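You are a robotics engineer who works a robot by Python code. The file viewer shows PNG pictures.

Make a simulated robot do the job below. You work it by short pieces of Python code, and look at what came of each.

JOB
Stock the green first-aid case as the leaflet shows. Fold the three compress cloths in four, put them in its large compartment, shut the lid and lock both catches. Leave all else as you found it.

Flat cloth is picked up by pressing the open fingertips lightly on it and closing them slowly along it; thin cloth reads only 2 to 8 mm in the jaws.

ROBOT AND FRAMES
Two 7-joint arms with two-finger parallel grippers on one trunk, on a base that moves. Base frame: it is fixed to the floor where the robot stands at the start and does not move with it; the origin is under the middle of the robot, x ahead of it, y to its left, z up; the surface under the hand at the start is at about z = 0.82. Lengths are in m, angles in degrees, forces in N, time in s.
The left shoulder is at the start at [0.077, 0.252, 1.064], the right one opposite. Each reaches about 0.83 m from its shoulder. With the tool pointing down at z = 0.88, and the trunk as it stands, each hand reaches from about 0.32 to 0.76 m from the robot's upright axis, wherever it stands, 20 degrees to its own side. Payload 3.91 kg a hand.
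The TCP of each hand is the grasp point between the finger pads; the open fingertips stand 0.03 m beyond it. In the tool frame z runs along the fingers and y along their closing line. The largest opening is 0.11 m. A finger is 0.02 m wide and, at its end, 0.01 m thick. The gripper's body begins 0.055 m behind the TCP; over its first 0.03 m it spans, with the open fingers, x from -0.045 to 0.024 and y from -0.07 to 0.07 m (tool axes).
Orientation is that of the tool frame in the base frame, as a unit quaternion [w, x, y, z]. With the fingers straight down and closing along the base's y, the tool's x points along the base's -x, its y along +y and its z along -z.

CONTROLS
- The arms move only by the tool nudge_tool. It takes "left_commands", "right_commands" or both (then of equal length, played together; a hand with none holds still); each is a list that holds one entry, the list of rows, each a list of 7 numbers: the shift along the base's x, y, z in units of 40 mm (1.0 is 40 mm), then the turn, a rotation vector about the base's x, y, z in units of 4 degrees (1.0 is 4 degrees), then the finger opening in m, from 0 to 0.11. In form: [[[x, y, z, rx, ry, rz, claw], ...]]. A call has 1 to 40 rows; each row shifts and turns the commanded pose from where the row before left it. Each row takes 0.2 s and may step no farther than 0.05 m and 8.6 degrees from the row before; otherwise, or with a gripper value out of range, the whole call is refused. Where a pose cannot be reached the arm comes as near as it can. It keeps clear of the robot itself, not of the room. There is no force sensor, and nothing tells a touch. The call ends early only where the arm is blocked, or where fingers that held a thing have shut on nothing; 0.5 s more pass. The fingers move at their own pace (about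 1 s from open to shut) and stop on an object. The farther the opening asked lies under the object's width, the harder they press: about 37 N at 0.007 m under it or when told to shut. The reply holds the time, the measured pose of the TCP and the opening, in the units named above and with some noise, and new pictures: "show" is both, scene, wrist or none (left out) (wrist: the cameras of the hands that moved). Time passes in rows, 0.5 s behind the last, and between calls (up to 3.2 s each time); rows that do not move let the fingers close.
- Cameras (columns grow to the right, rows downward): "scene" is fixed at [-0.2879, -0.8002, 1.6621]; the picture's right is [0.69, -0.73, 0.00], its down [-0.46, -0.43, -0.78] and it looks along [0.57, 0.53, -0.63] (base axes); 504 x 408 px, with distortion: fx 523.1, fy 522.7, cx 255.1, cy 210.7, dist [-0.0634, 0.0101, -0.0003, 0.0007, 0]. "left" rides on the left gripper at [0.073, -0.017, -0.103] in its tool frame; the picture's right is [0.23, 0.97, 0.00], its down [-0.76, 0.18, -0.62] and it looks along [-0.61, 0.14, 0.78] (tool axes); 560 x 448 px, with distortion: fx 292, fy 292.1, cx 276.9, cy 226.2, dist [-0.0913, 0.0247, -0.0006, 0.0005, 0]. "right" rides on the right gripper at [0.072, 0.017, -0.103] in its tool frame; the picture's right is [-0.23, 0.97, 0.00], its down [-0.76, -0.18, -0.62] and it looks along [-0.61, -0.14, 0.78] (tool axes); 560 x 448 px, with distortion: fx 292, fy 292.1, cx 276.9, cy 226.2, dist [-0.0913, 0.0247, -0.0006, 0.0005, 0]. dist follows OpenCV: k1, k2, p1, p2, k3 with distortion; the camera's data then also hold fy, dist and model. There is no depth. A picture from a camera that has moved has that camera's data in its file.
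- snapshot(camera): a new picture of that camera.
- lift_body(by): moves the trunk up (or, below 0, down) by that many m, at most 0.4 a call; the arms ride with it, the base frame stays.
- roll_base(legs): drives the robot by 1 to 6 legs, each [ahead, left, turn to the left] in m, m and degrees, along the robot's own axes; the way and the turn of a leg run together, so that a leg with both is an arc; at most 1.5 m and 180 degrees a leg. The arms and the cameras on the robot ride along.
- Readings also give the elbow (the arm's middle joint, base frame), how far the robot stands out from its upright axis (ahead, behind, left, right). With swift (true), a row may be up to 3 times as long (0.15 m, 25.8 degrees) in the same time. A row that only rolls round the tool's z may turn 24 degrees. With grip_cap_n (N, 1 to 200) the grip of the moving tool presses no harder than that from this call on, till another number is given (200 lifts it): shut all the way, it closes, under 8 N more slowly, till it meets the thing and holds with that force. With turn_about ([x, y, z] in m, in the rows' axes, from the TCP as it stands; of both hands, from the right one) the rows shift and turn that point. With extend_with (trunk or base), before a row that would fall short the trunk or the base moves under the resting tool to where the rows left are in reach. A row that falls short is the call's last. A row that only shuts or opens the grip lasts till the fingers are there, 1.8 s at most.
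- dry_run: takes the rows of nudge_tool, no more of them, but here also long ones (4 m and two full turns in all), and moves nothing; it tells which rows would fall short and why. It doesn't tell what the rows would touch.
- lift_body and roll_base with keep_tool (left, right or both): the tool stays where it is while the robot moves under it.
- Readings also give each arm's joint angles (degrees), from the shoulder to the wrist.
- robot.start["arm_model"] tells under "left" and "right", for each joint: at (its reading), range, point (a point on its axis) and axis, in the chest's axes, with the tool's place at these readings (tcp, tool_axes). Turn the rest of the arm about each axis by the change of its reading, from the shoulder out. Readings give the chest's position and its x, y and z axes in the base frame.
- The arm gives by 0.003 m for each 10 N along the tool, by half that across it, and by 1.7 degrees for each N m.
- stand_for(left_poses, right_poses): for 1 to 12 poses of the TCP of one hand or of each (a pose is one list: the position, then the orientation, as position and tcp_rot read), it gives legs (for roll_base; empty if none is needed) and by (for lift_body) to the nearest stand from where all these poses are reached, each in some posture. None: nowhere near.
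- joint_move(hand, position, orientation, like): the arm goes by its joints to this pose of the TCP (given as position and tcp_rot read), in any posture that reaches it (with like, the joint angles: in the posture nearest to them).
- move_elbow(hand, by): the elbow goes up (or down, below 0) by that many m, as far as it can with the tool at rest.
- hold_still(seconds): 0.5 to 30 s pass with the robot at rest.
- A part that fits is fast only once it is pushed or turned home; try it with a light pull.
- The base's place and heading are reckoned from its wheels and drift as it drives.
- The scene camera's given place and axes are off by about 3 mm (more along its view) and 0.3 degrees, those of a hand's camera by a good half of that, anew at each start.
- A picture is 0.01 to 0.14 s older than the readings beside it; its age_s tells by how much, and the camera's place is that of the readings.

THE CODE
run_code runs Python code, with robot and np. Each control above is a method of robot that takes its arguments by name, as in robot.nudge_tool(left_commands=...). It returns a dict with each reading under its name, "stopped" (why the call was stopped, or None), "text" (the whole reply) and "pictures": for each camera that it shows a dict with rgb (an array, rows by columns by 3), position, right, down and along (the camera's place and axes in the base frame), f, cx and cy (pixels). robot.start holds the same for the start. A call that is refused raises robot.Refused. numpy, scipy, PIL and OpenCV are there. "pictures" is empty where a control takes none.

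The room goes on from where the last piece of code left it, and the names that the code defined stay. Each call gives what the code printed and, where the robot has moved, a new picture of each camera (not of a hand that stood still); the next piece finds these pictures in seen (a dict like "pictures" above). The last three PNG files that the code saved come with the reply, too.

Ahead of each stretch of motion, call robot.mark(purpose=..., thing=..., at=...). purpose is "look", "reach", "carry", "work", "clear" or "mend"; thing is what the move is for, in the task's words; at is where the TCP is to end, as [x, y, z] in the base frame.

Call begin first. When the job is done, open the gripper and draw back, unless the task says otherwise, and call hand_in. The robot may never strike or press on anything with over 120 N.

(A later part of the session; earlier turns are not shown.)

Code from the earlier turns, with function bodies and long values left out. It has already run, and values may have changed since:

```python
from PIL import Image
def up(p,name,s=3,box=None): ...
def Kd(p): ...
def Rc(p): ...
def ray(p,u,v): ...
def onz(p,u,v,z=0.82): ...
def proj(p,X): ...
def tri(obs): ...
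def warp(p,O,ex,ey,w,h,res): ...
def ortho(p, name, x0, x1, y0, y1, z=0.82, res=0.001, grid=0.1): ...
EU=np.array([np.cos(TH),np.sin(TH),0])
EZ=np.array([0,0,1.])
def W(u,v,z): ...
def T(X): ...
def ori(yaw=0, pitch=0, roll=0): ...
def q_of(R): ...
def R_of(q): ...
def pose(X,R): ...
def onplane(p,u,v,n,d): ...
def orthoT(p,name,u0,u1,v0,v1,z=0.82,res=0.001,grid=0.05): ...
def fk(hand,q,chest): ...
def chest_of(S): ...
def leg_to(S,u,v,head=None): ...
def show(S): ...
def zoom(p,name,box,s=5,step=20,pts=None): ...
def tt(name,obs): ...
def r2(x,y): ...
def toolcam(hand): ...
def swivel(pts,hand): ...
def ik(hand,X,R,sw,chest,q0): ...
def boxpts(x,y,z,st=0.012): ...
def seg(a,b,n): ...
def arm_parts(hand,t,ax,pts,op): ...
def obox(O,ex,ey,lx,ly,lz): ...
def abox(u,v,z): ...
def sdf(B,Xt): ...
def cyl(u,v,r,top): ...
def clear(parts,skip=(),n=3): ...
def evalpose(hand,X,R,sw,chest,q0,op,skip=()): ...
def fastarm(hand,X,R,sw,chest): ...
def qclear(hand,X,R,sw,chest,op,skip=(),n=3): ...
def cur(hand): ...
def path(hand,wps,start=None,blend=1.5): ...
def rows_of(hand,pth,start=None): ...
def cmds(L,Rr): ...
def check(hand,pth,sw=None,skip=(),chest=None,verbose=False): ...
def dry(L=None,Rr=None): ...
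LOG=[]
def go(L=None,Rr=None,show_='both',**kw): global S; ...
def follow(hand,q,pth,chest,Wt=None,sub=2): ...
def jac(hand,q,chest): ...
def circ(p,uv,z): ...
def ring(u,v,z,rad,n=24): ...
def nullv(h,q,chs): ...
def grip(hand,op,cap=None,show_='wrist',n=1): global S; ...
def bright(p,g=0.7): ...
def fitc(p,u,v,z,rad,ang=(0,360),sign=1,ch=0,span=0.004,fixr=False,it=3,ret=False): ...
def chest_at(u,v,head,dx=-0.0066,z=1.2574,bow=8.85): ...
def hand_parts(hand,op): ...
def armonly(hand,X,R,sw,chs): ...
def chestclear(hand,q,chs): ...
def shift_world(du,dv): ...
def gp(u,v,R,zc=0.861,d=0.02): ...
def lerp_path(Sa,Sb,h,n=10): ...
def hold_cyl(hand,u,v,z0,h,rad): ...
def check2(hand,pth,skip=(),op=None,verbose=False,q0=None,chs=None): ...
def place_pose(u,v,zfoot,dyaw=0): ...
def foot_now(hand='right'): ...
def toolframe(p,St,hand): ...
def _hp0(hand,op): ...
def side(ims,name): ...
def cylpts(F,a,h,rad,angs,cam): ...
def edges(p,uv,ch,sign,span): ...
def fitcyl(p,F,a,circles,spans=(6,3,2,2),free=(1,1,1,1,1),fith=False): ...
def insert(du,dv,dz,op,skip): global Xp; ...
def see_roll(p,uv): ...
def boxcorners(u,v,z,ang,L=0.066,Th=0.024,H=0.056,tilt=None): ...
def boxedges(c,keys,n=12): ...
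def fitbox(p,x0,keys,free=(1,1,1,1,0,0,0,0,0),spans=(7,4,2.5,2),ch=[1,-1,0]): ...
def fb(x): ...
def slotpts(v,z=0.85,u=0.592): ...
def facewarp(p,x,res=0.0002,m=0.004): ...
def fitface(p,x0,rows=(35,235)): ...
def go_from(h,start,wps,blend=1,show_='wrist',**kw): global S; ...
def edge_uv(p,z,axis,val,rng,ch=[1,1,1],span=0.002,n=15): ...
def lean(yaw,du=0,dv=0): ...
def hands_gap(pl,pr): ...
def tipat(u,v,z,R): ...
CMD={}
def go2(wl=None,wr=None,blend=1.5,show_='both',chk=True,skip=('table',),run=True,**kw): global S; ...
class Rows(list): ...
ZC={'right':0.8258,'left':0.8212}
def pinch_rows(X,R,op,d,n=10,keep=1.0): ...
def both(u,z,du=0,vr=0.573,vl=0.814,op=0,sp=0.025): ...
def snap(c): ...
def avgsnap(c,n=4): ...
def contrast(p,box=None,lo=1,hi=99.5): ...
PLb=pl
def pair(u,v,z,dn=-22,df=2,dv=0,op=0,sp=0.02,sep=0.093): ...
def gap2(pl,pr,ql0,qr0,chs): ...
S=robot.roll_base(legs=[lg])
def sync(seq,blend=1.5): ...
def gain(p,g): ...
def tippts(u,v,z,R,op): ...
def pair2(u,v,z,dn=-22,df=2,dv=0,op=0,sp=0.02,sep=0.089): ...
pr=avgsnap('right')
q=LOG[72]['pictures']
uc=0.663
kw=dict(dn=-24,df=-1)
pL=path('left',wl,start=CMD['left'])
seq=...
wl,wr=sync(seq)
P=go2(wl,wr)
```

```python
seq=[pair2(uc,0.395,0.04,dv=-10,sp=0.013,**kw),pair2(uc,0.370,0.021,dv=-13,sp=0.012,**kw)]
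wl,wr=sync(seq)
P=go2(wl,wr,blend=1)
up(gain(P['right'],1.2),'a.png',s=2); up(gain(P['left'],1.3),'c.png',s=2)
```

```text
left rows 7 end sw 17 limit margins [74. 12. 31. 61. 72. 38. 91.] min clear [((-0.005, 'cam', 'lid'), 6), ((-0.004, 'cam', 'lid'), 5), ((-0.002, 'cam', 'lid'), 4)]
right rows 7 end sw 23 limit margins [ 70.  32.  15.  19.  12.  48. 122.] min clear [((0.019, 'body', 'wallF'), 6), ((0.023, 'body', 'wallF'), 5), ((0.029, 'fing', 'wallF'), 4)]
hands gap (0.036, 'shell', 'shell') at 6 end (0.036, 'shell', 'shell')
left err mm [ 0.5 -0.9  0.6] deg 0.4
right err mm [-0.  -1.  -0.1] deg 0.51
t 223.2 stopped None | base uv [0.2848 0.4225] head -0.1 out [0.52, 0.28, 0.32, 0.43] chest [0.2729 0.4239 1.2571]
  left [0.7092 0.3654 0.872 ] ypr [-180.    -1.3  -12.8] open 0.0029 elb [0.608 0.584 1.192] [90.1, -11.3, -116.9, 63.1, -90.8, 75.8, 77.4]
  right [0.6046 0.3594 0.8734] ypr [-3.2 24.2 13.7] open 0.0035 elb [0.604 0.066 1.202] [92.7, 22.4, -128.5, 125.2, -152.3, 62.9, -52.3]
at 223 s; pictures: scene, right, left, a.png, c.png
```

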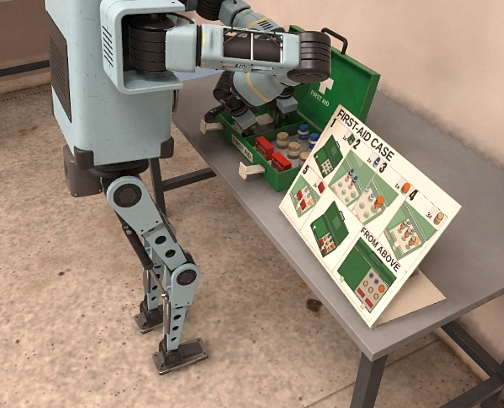

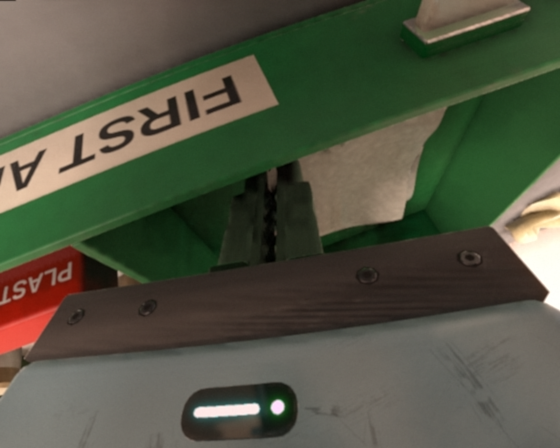

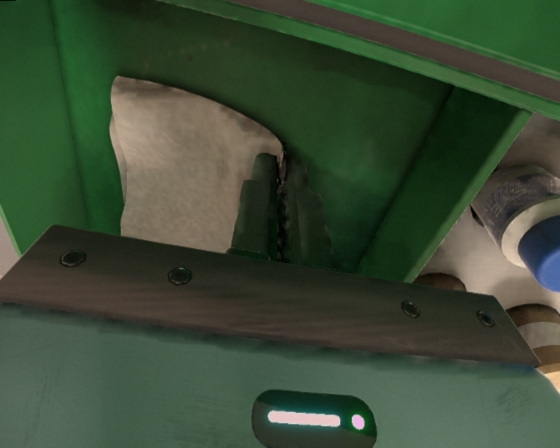

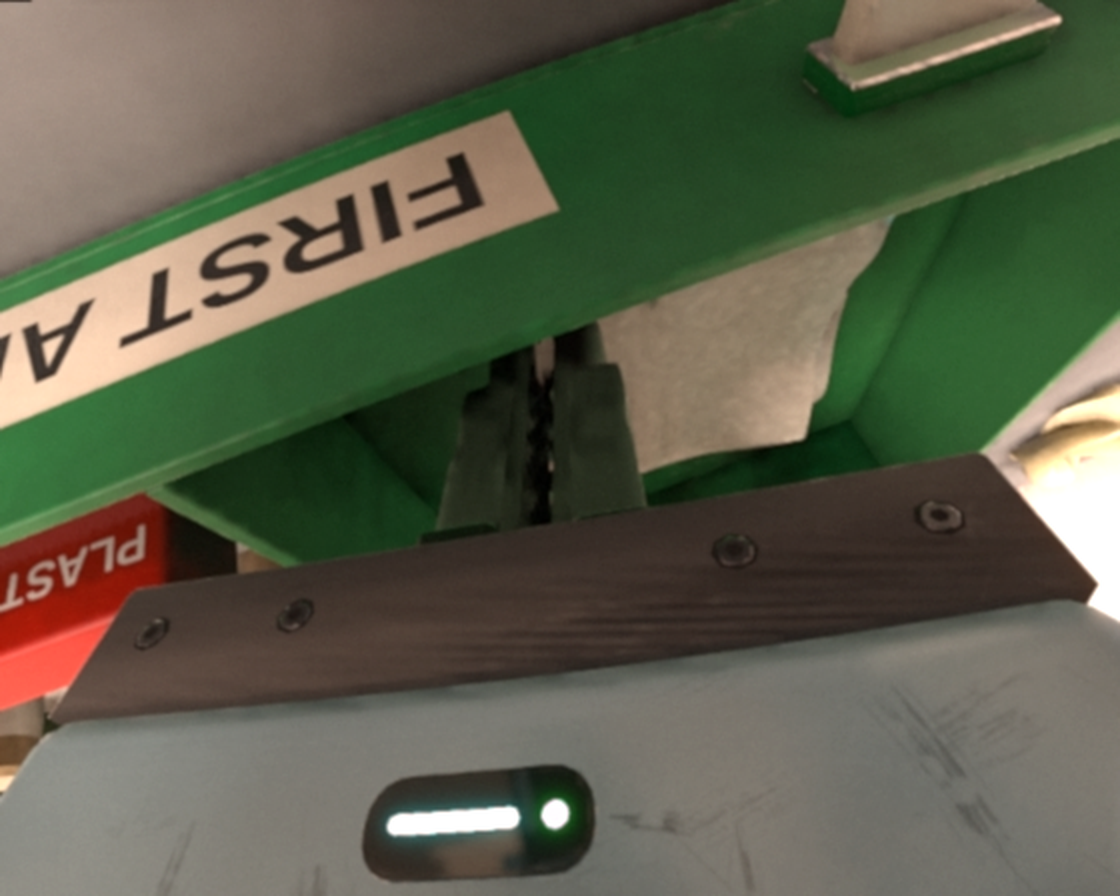

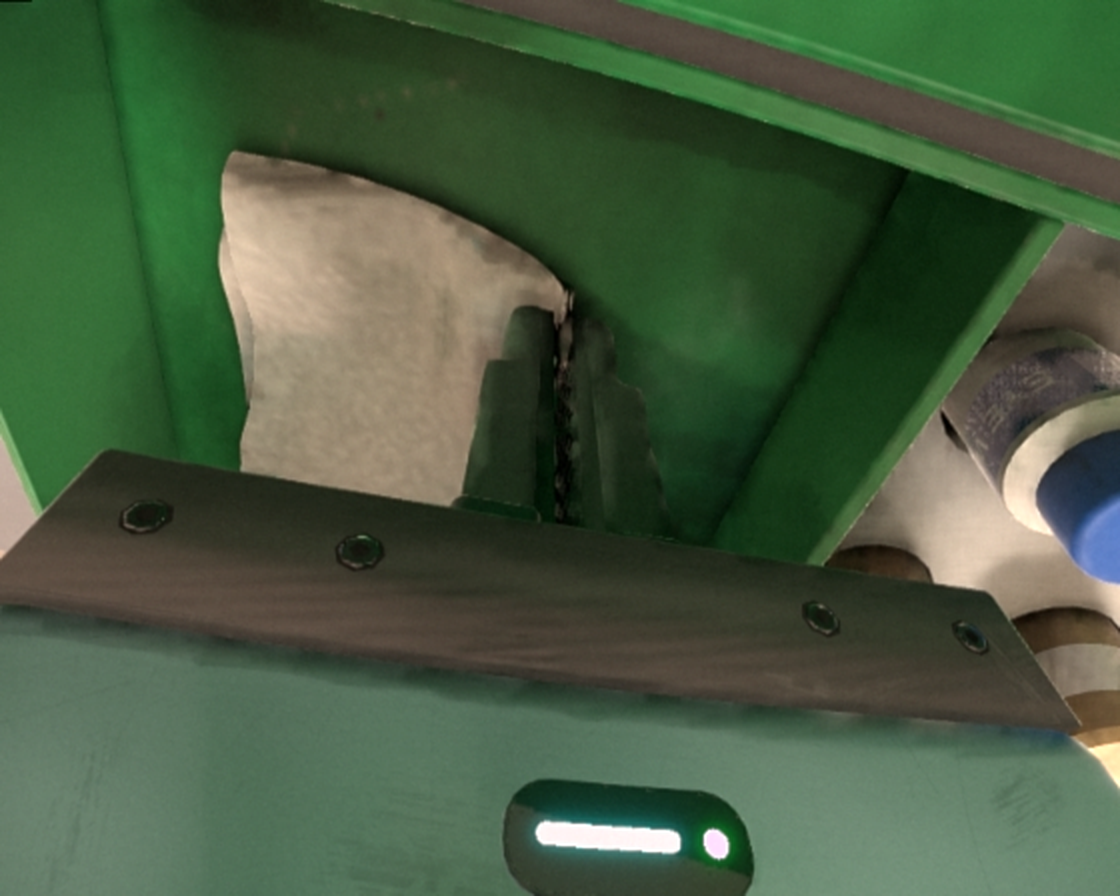

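```python
seq=[tuple(w+(3,) for w in pair2(uc,0.368,0.022,dv=-13,op=0.026,sp=0.012,**kw)),pair2(uc,0.349,0.033,dv=-10,op=0.028,sp=0.008,**kw),pair2(uc,0.345,0.06,dv=-7,op=0.03,sp=0.014,**kw),pair2(uc-0.008,0.385,0.14,dv=0,op=0.056,sp=0.025,dn=-20,df=3,sep=0.10)]
wl,wr=sync(seq)
robot.mark(purpose='clear',thing='white compress cloth',at=[float(x) for x in wr[-1][0]])
P=go2(wl,wr,blend=1.2)
pl=avgsnap('left'); pr=avgsnap('right')
up(gain(pr,1.3),'a.png',s=2); up(gain(pl,1.5),'c.png',s=2)
side([orthoT(gain(p,1.6),None,0.53,0.80,0.28,0.53,z=z,res=0.0005) for p,z in((pr,0.84),(pl,0.838))],'b.png')
```

```text
left rows 13 end sw 13 limit margins [69. 11. 30. 61. 73. 39. 93.] min clear [((-0.005, 'cam', 'lid'), 0), ((-0.005, 'cam', 'lid'), 1), ((-0.004, 'cam', 'lid'), 2)]
right rows 13 end sw 21 limit margins [ 60.  37.  18.  13.  12.  40. 113.] min clear [((0.01, 'fing', 'div'), 6), ((0.013, 'fing', 'div'), 5), ((0.014, 'fing', 'div'), 7)]
hands gap (0.037, 'body', 'body') at 0 end (0.051, 'body', 'body')
left err mm [ 1.3 -1.7  0.5] deg 0.23
right err mm [ 0.1 -1.5 -0.5] deg 0.32
t 231.3 stopped None | base uv [0.2848 0.4225] head -0.1 out [0.53, 0.28, 0.32, 0.39] chest [0.273  0.4238 1.257 ]
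  left [0.7096 0.3863 0.9917] ypr [180.    2.8  -0.1] open 0.0561 elb [0.627 0.671 1.257] [100.7, 4.3, -105.1, 82.8, -83.4, 76.1, 77.2]
  right [0.5931 0.3805 0.9935] ypr [ 0.2 19.8 -0.2] open 0.0561 elb [0.619 0.112 1.295] [108.2, 14.9, -114.6, 129.9, -115.8, 76.5, -60.0]
at 231 s; pictures: scene, right, left, a.png, c.png, b.png
```

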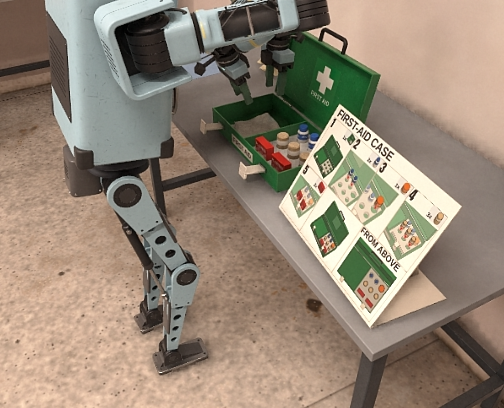

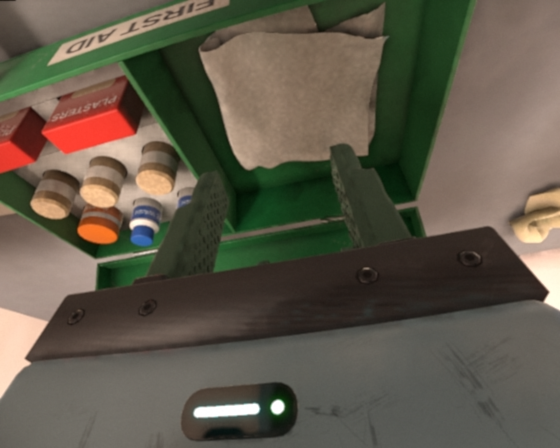

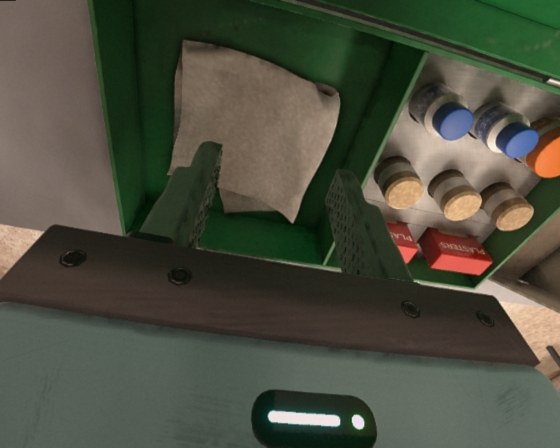

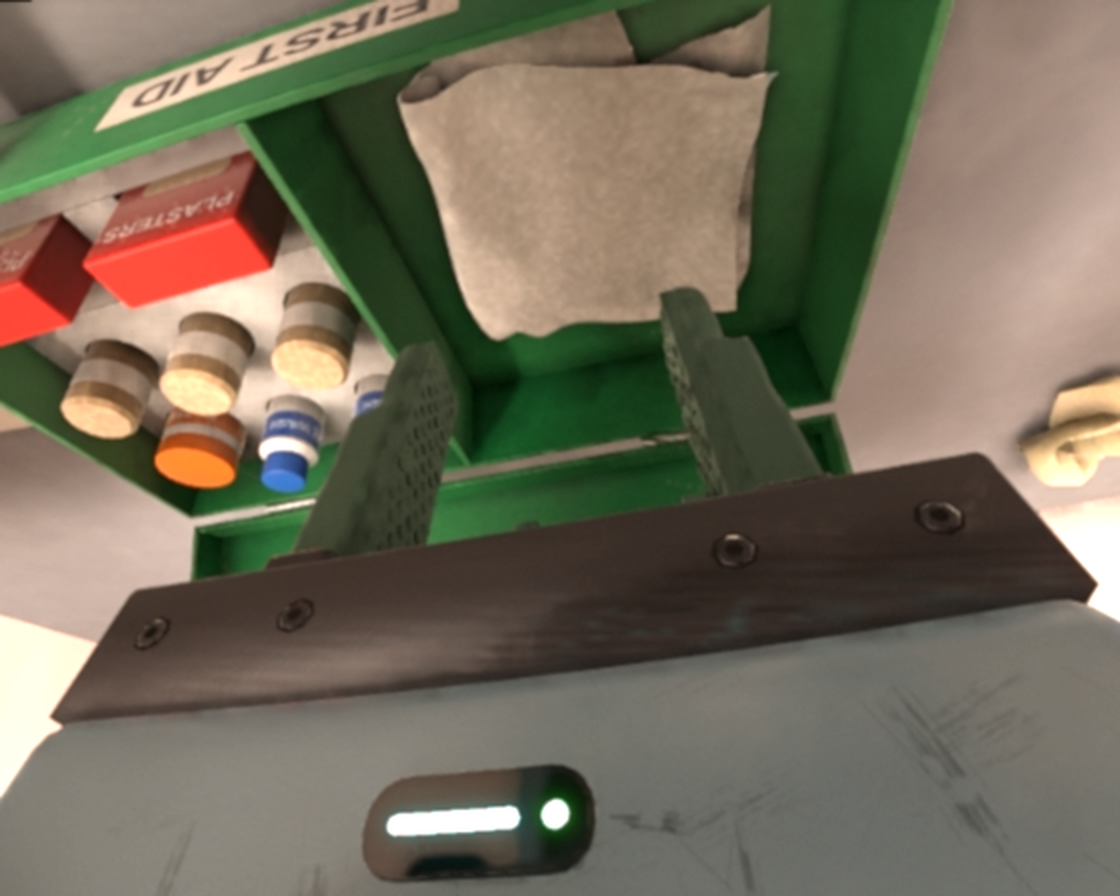

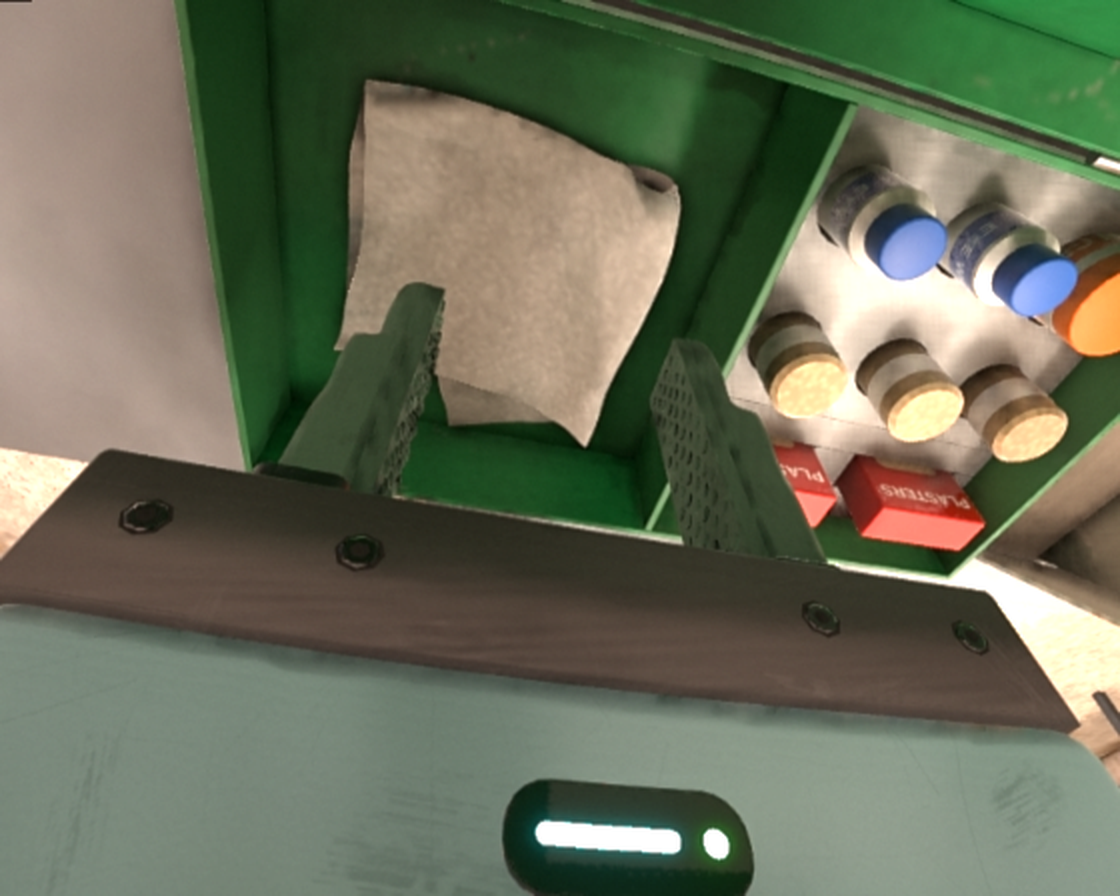

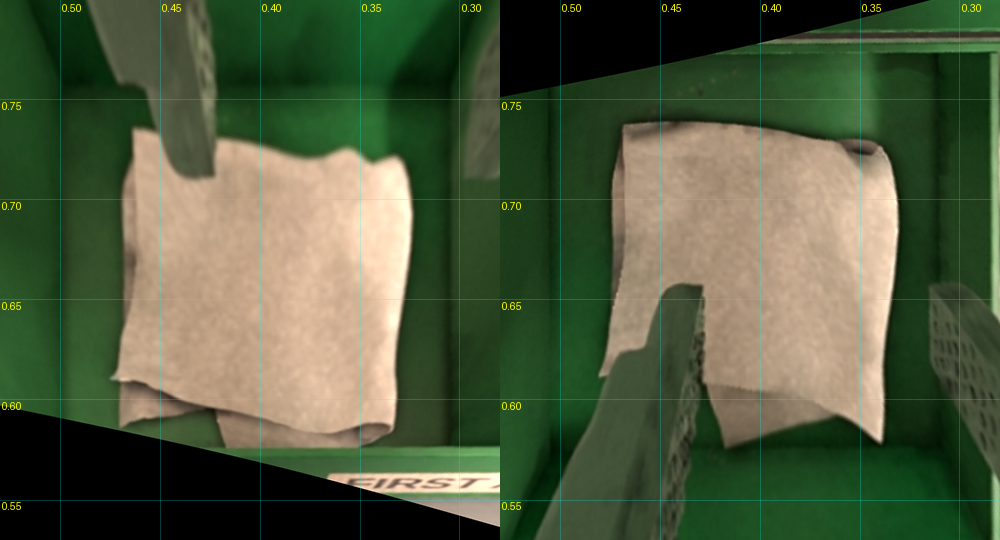

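```python
p0=robot.start['pictures']['scene']; ps=avgsnap('scene',6)
q=LOG[72]['pictures']['scene']
a=zoom(gain(p0,1.4),None,(0,0,260,170),s=4,step=20); b=zoom(gain(ps,1.4),None,(0,0,260,170),s=4,step=20)
im=Image.new('RGB',(a.width,2*a.height)); im.paste(a,(0,0)); im.paste(b,(0,a.height)); im.save('a.png')
up(gain(PLb,1.3),'b.png',s=2)
```

```text
at 231 s; pictures: a.png, b.png
```

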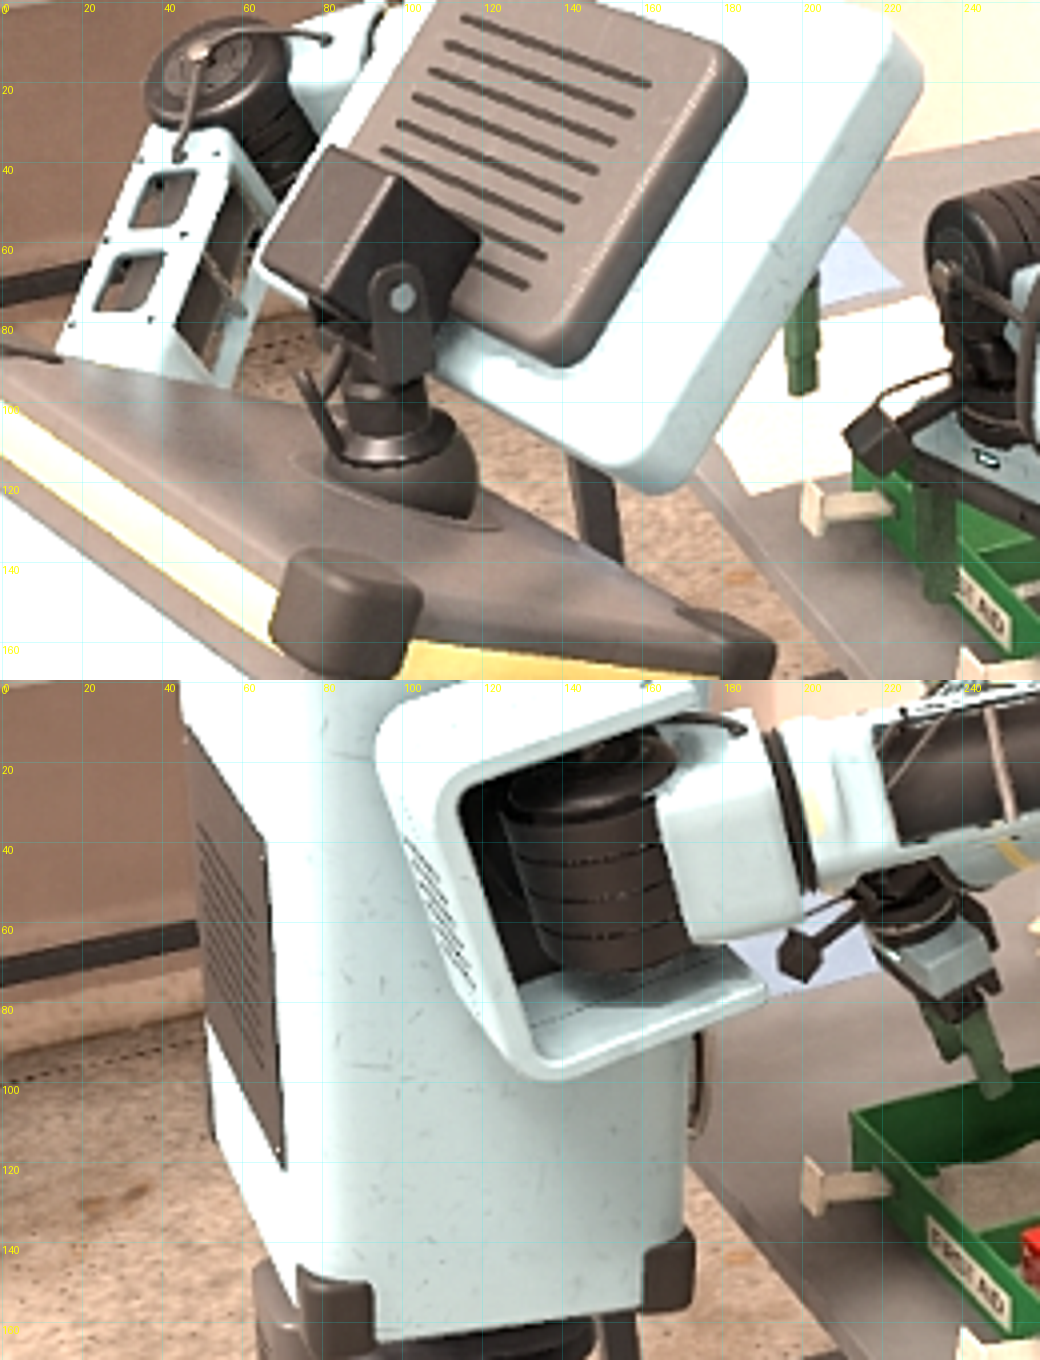

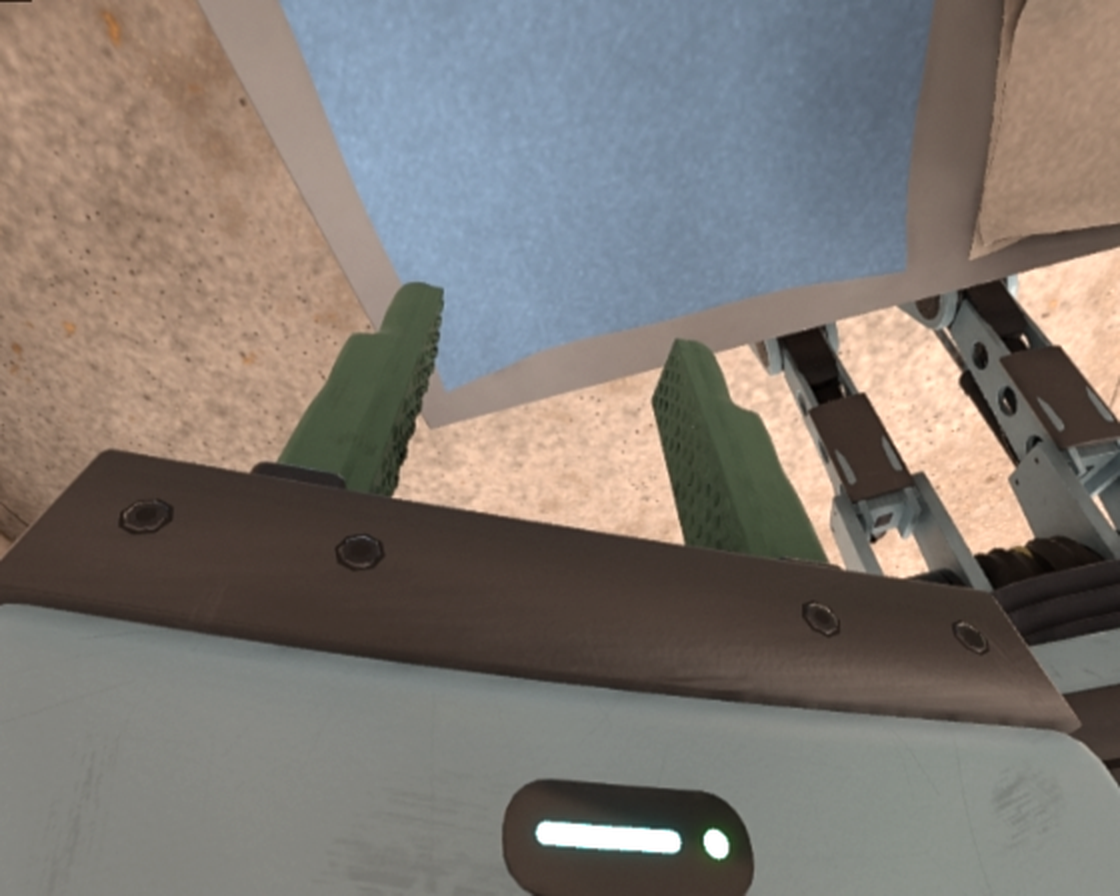

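```python
print('floor line',T(onz(ps,0,100,0.0)),T(onz(ps,45,90,0.0)),'rail',T(onz(ps,0,72,0.2)),T(onz(ps,45,63,0.2)))
print('left cam floor',T(onz(PLb,5,262,0.0)), 'leg foot?',T(onz(q,160,50,0.0)),T(onz(q,135,50,0.2)))
def duo(u,v,z,du=0,half=0.112,dv=8,op=0,sp=0.025,yaw=0):
    Rl=lean(90+yaw,du,dv); Rr=lean(-90+yaw,du,-dv); s,c=np.sin(np.radians(yaw)),np.cos(np.radians(yaw))
    return (tipat(u-half*s,v+half*c,z+ZC['left'],Rl),Rl,op,sp),(tipat(u+half*s,v-half*c,z+ZC['right'],Rr),Rr,op,sp)
wl=[(W(0.69,0.52,1.03),lean(160,2,5),0.056,0.035),duo(0.625,0.4225,0.19,op=0.056,half=0.125,sp=0.03)[0]]
wr=[(W(0.59,0.30,1.03),lean(-20,-12,-5),0.056,0.03),duo(0.625,0.4225,0.19,op=0.056,half=0.125,sp=0.03)[1]]
wl,wr=sync(list(zip(wl,wr)))
go2(wl,wr,run=False)
```

```text
floor line [-0.0473  2.8948  0.    ] [0.2657 2.8964 0.    ] rail [0.0081 2.8884 0.2   ] [0.311  2.8859 0.2   ]
left cam floor [0.0095 2.9247 0.    ] leg foot? [ 1.2515  3.1933 -0.    ] [0.9388 2.7966 0.2   ]
left rows 16 end sw 9 limit margins [64. 30. 42. 18. 75. 39. 96.] min clear [((0.017, 'cam', 'lid'), 0), ((0.024, 'cam', 'lid'), 1), ((0.034, 'cam', 'lid'), 2)]
right rows 16 end sw 10 limit margins [ 59.  39.  33.   6.  48.  39. 113.] min clear [((0.085, 'fing', 'catchL'), 0), ((0.092, 'fing', 'box2'), 1), ((0.093, 'fing', 'box2'), 2)]
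hands gap (0.033, 'body', 'body') at 2 end (0.075, 'cam', 'cam')
every row is in reach
at 231 s; pictures: scene
```

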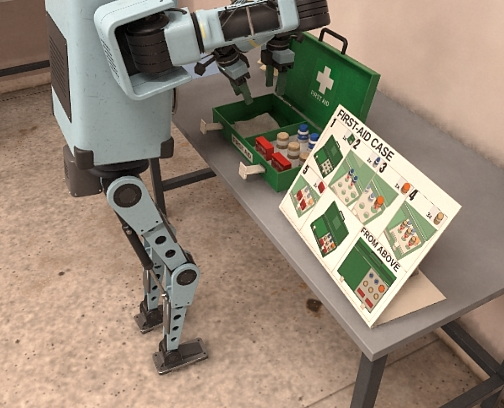

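```python
lg=leg_to(S,0.272,1.008); print(lg)
robot.mark(purpose='reach',thing='blue compress cloth',at=[float(x) for x in W(0.63,0.896,0.856)])
S=robot.roll_base(legs=[lg]); CMD.clear(); show(S); print(S['stopped'])
```

```text
[-0.013323004845581524, 0.5854767385199909, 0.09999999999999787]
t 240.2 stopped stopped in leg 1: the robot was blocked (the scanner: something stands in the base's way); the commanded pose is now the measured one | base uv [0.274  0.9337] head -0.7 out [0.53, 0.28, 0.32, 0.39] chest [0.2646 0.9338 1.2571]
  left [0.7006 0.8915 0.9916] ypr [179.4   2.8  -0.2] open 0.0561 elb [0.622 1.177 1.257] [100.7, 4.2, -105.1, 82.8, -83.4, 76.1, 77.3]
  right [0.5846 0.8867 0.9938] ypr [-0.6 19.8 -0.1] open 0.0561 elb [0.607 0.618 1.295] [108.2, 15.0, -114.6, 130.0, -115.9, 76.4, -59.9]
stopped in leg 1: the robot was blocked (the scanner: something stands in the base's way); the commanded pose is now the measured one
at 240 s; pictures: scene, right, left
```

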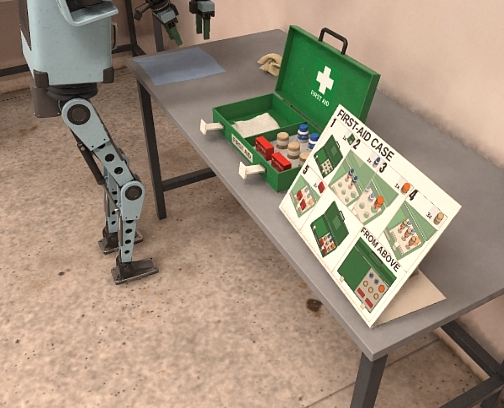

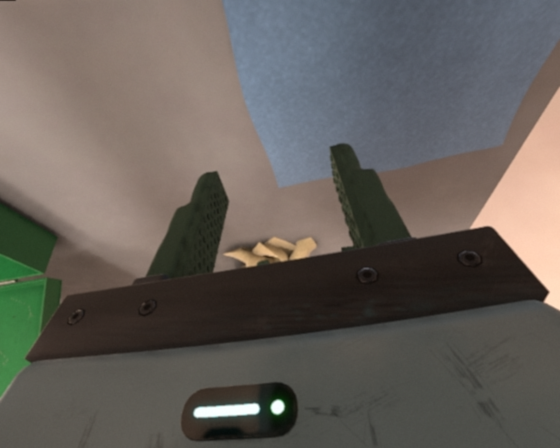

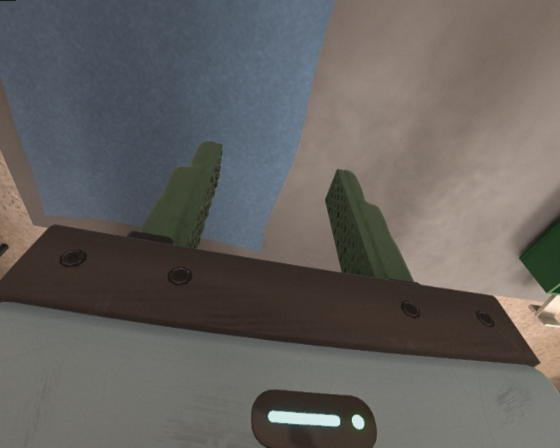

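```python
print(S['text'][:900])
pl=avgsnap('left'); pr=avgsnap('right'); ps=avgsnap('scene',6)
PY1=(pl,pr,ps)
side([orthoT(gain(p,1.4),None,0.44,0.82,0.82,1.20,z=z,res=0.0007) for p,z in((pr,0.8245),(pl,0.8215))],'b.png')
zoom(gain(ps,1.2),'a.png',(120,30,300,100),s=6,step=10)
```

```text
time: 240.2
left_position: [0.9484, 0.6215, 0.9916]
left_tcp_rot: [-0.006, 0.986, -0.167, -0.024]
left_opening: 0.0561
left_joint angles: [100.7, 4.2, -105.1, 82.8, -83.4, 76.1, 77.3]
left_elbow: [0.9649, 0.9171, 1.2571]
right_position: [0.8369, 0.6539, 0.9938]
right_tcp_rot: [0.169, 0.164, 0.971, -0.029]
right_opening: 0.0561
right_joint angles: [108.2, 15.0, -114.6, 130.0, -115.9, 76.4, -59.9]
right_elbow: [0.7722, 0.392, 1.2947]
trunk travel left (down, up): [-0.507, 0.007]
robot x, y, heading: [0.5575, 0.7975, -19.3]
stands out: [0.53, 0.28, 0.32, 0.39]
chest position: [0.5486, 0.8006, 1.2571]
chest axes: [[0.9323, -0.3273, -0.1537], [0.3312, 0.9435, 0.0], [0.145, -0.0509, 0.9881]]
stopped in leg 1: the robot was blocked (the scanner: something stands in the base's way); the commanded pose is now the measured one
at 240 s; pictures: b.png, a.png
```

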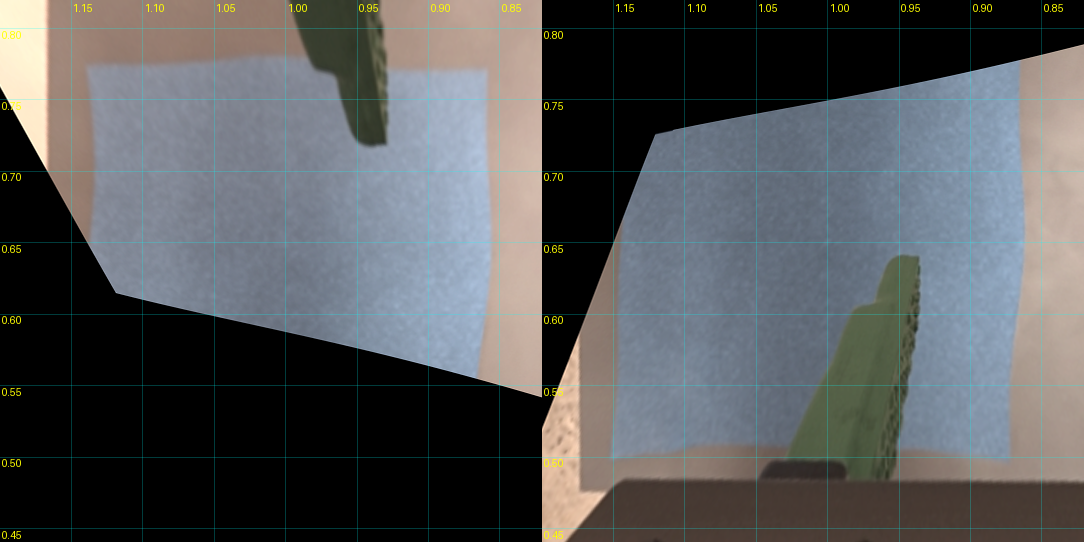

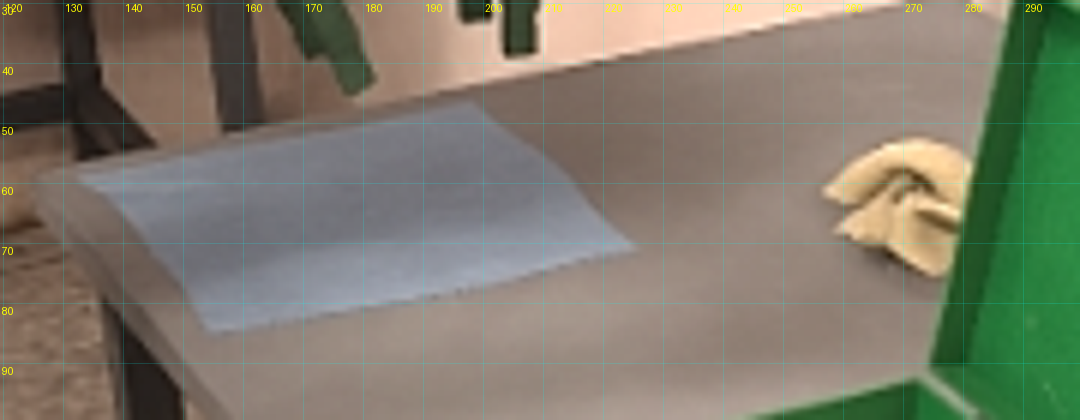

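```python
Rl=lean(90,0,8); Rr=lean(-90,0,-8)
wl=[(W(0.68,1.06,1.0),lean(150,2,6),0.056,0.04),(tipat(0.641,1.118,ZC['left']+0.06,Rl),Rl,0.056,0.03)]
wr=[(W(0.60,0.865,0.98),lean(-25,-12,-5),0.056,0.03),(tipat(0.636,0.886,ZC['right']+0.06,Rr),Rr,0.056,0.03)]
wl,wr=sync(list(zip(wl,wr)))
go2(wl,wr,run=False)
```

```text
left rows 15 end sw 15 limit margins [67. 30. 31. 27. 62. 39. 97.] min clear [((0.351, 'body', 'lid'), 0), ((0.388, 'body', 'lid'), 1), ((0.399, 'cam', 'wall'), 2)]
right rows 15 end sw 4 limit margins [ 62.  39.  33.  14.  48.  39. 113.] min clear [((0.201, 'elbow', 'lid'), 13), ((0.201, 'elbow', 'lid'), 14), ((0.203, 'elbow', 'lid'), 12)]
hands gap (0.021, 'body', 'body') at 2 end (0.057, 'cam', 'cam')
every row is in reach
at 240 s; pictures: scene
```

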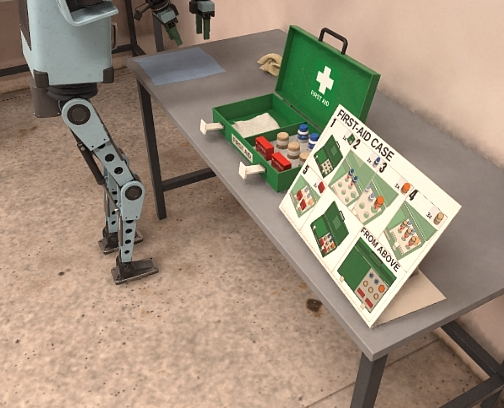

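```python
wl=[(W(0.70,1.04,0.99),lean(160,3,6),0.056,0.04),(tipat(0.641,1.118,ZC['left']+0.06,Rl),Rl,0.056,0.03)]
wr=[(W(0.588,0.868,0.98),lean(-18,-16,-5),0.056,0.03),(tipat(0.636,0.886,ZC['right']+0.06,Rr),Rr,0.056,0.03)]
wl,wr=sync(list(zip(wl,wr)))
robot.mark(purpose='reach',thing='blue compress cloth, ends of its middle line',at=[float(x) for x in wr[-1][0]])
P=go2(wl,wr)
pl=P['left']; pr=P['right']
side([orthoT(gain(p,1.4),None,0.46,0.82,v0,v0+0.24,z=z,res=0.0005) for p,z,v0 in((pl,0.8215,0.98),(pr,0.8245,0.78))],'b.png')
```

```text
left rows 16 end sw 15 limit margins [69. 30. 31. 27. 62. 39. 96.] min clear [((0.35, 'body', 'lid'), 0), ((0.384, 'body', 'lid'), 1), ((0.387, 'cam', 'wall'), 2)]
right rows 16 end sw 3 limit margins [ 62.  39.  32.  13.  46.  39. 113.] min clear [((0.201, 'elbow', 'lid'), 14), ((0.201, 'elbow', 'lid'), 15), ((0.202, 'elbow', 'lid'), 13)]
hands gap (0.028, 'body', 'body') at 2 end (0.057, 'cam', 'cam')
left err mm [ 0.7 -0.4  0.5] deg 0.18
right err mm [-0.3  0.5  0.4] deg 0.23
t 243.8 stopped None | base uv [0.274  0.9337] head -0.7 out [0.42, 0.28, 0.55, 0.43] chest [0.2647 0.9336 1.2571]
  left [0.6417 1.1218 0.9114] ypr [90.  -8.1  0.2] open 0.0561 elb [0.536 1.407 1.23 ] [96.2, 47.1, -115.7, 116.5, -101.9, 58.7, -17.7]
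  right [0.6357 0.8823 0.9159] ypr [-89.9  -7.8  -0. ] open 0.0561 elb [0.585 0.562 1.184] [87.1, 25.2, -103.2, 108.6, -105.6, 68.8, -4.4]
at 244 s; pictures: scene, right, left, b.png
```

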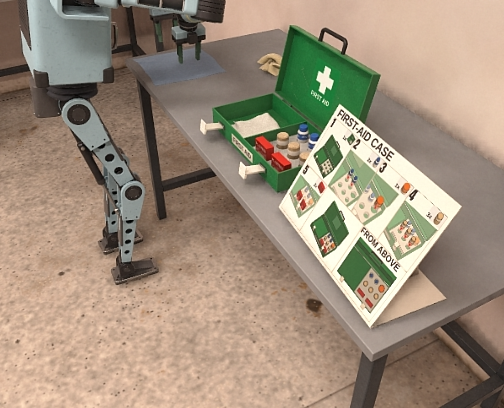

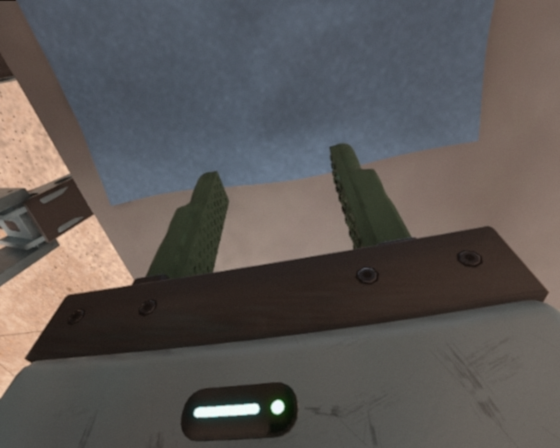

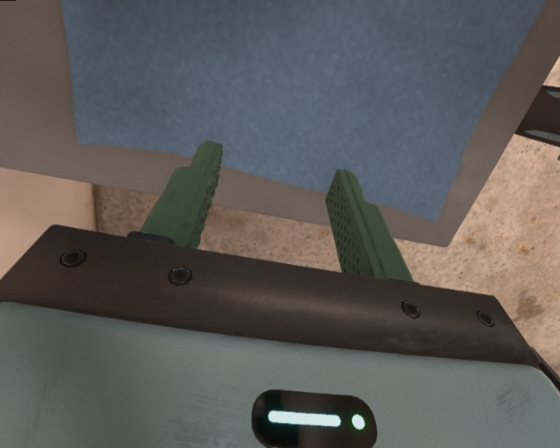

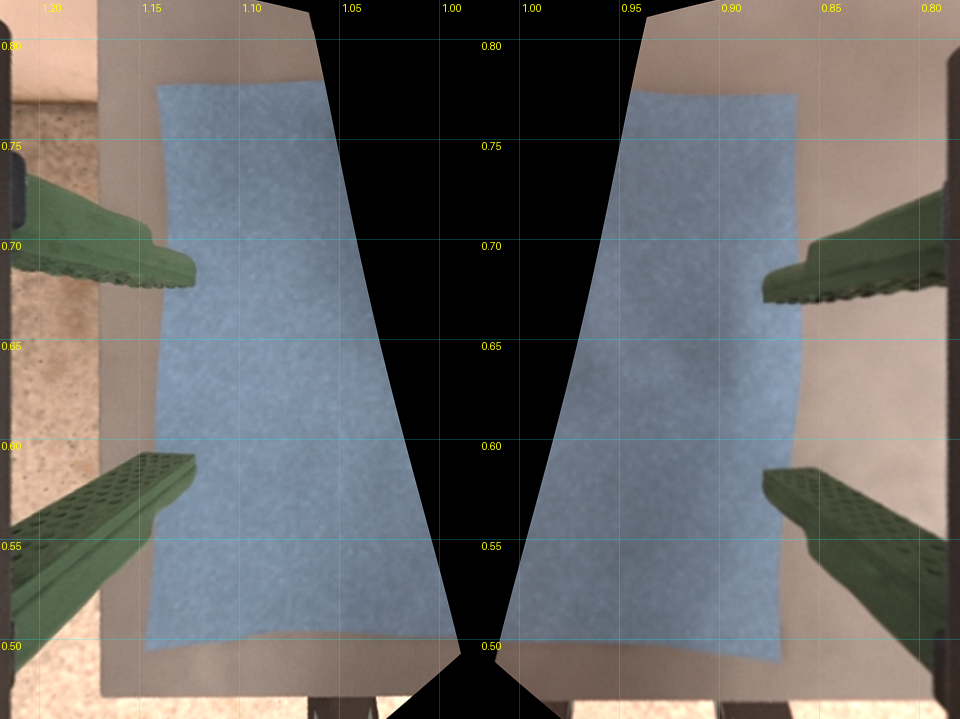

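```python
XL=tipat(0.637,1.113,0.819,Rl); XR=tipat(0.632,0.888,0.825,Rr)
wl,wr=sync([((XL+0.012*EZ,Rl,0.056,0.02),(XR+0.012*EZ,Rr,0.056,0.02)),((XL,Rl,0.056,0.006),(XR,Rr,0.056,0.006))])
robot.mark(purpose='reach',thing='blue compress cloth, ends of its middle line',at=[float(x) for x in XR])
P=go2(wl,wr,blend=1,chk=False,show_='none')
```

```text
left err mm [ 0.6 -0.2  2.2] deg 0.19
right err mm [-0.3  0.7  1.6] deg 0.23
t 245.6 stopped None | base uv [0.274  0.9337] head -0.7 out [0.42, 0.28, 0.54, 0.42] chest [0.2641 0.9337 1.2572]
  left [0.6376 1.117  0.8509] ypr [90.1 -8.  -0.2] open 0.0561 elb [0.543 1.393 1.195] [88.5, 43.6, -117.1, 110.9, -108.9, 53.8, -15.9]
  right [0.6317 0.8845 0.8563] ypr [-89.9  -7.8   0.1] open 0.0561 elb [0.579 0.574 1.149] [81.0, 23.2, -106.1, 103.1, -111.6, 64.4, -5.3]
at 246 s; pictures: scene, right, left
```

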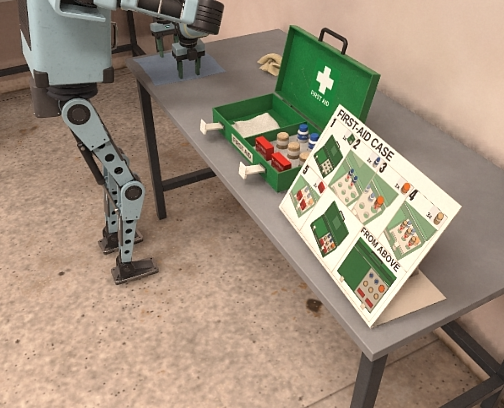

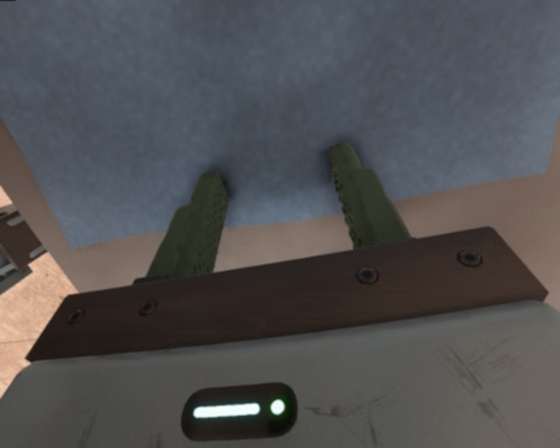

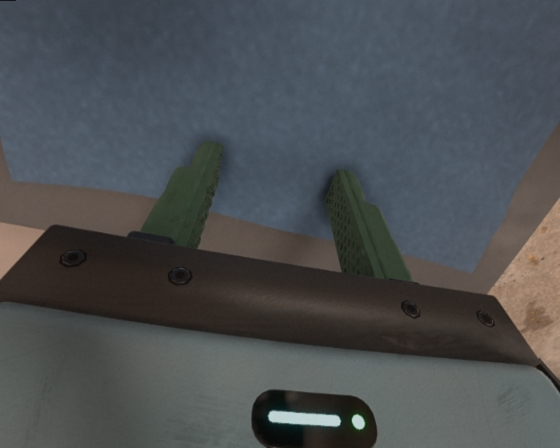

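```python
robot.mark(purpose='work',thing='pinch the blue compress cloth on its middle line',at=[float(x) for x in XR])
P=go2(Rows(pinch_rows(XL+0.0003*EZ,Rl,0.056,EU,keep=0)[1:]),Rows(pinch_rows(XR,Rr,0.056,EU,keep=0)[1:]),chk=False)
pl=P['left']; pr=P['right']
side([orthoT(gain(p,1.4),None,0.46,0.82,v0,v0+0.24,z=z,res=0.0005) for p,z,v0 in((pl,0.8215,0.98),(pr,0.8245,0.78))],'b.png')
zoom(gain(P['scene'],1.2),'a.png',(120,30,260,100),s=7,step=10)
```

```text
left err mm [ 0.7 -1.1  2. ] deg 0.25
right err mm [-0.5  0.8  1.6] deg 0.26
t 250.8 stopped None | base uv [0.274  0.9337] head -0.7 out [0.42, 0.28, 0.53, 0.42] chest [0.2642 0.9337 1.2572]
  left [0.6377 1.1161 0.851 ] ypr [90.3 -8.1  0. ] open 0.0022 elb [0.543 1.392 1.194] [88.5, 43.6, -116.9, 110.8, -108.7, 54.0, -16.0]
  right [0.6315 0.8846 0.8563] ypr [-89.7  -8.    0.1] open 0.0022 elb [0.579 0.573 1.149] [81.0, 23.3, -106.0, 103.2, -111.6, 64.3, -5.5]
at 251 s; pictures: scene, right, left, b.png, a.png
```

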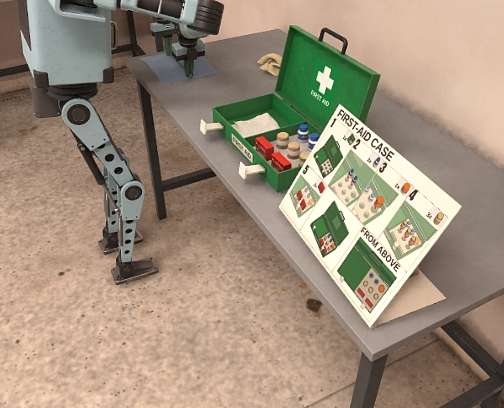

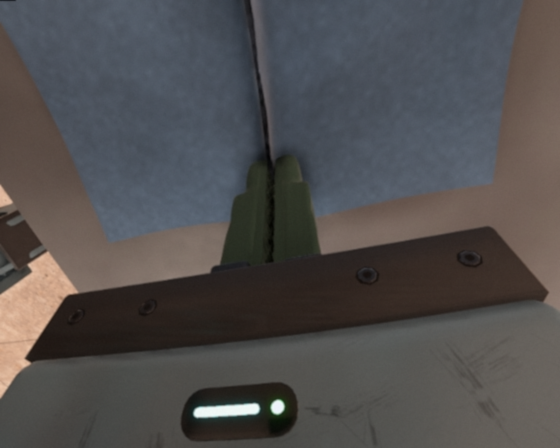

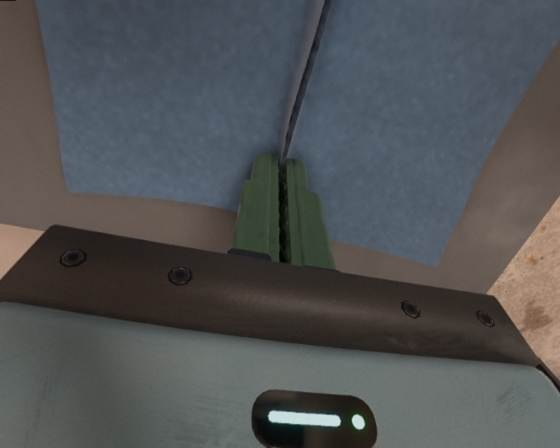

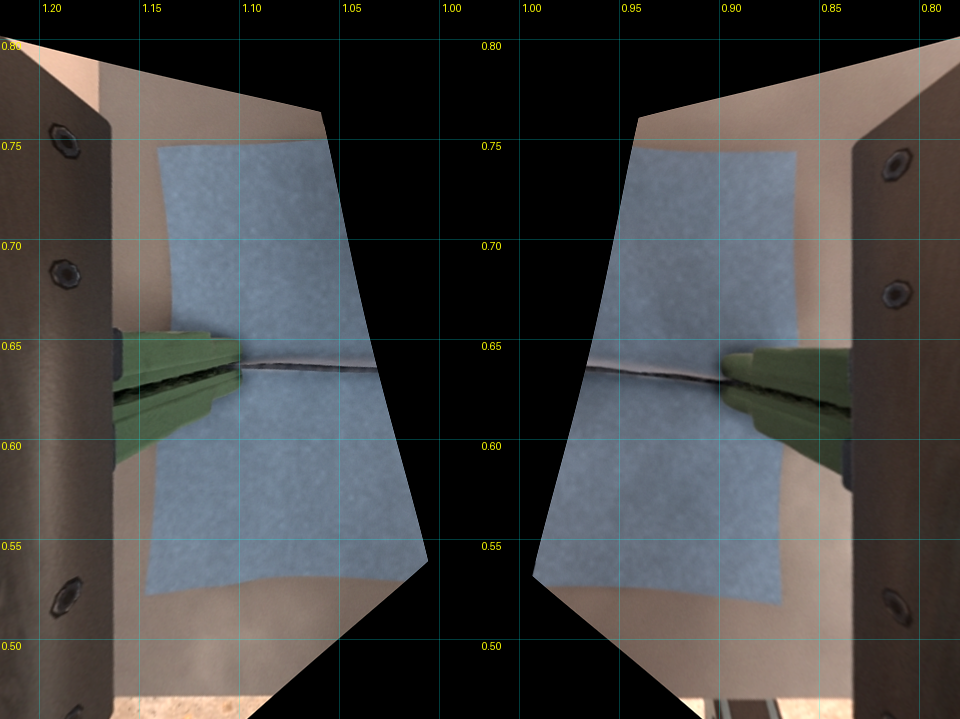

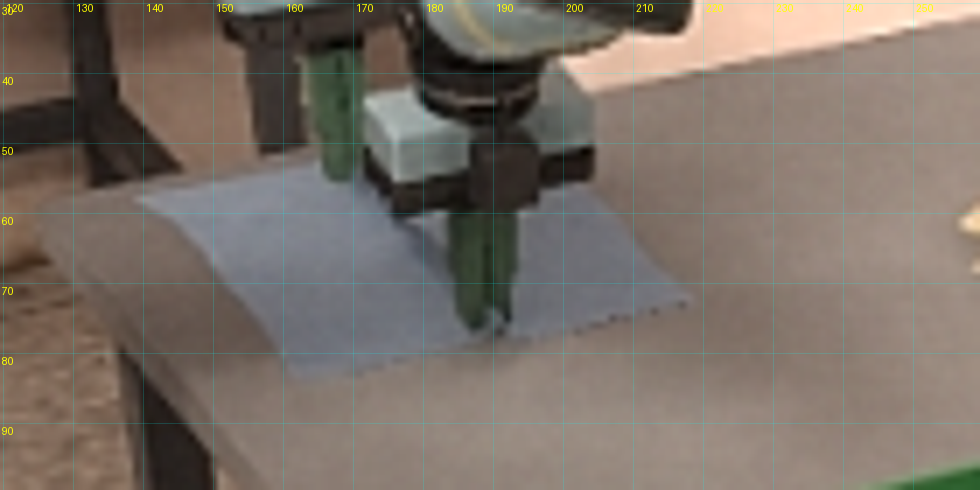

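```python
def duo(u,v,z,du=0,half=0.1125,dv=8,op=0,sp=0.025):
    Rl=lean(90,du,dv); Rr=lean(-90,du,-dv)
    return (tipat(u+0.0025,v+half,z+0.821,Rl),Rl,op,sp),(tipat(u-0.0025,v-half,z+0.8266,Rr),Rr,op,sp)
wl,wr=sync([duo(0.63,1.0,0.04,sp=0.016),duo(0.605,0.985,0.10,sp=0.02,du=3),duo(0.565,0.965,0.135,sp=0.02,du=6)])
go2(wl,wr,run=False)
```

```text
left rows 11 end sw 11 limit margins [ 68.  67.  30.  14.  55.  48. 156.] min clear [((0.507, 'body', 'wall'), 0), ((0.509, 'body', 'wall'), 1), ((0.51, 'body', 'wall'), 2)]
right rows 11 end sw 2 limit margins [ 77.  47.  41.  18.  53.  40. 167.] min clear [((0.2, 'elbow', 'lid'), 1), ((0.2, 'elbow', 'lid'), 2), ((0.201, 'elbow', 'lid'), 0)]
hands gap (0.05, 'cam', 'cam') at 10 end (0.05, 'cam', 'cam')
every row is in reach
at 251 s; pictures: scene
```

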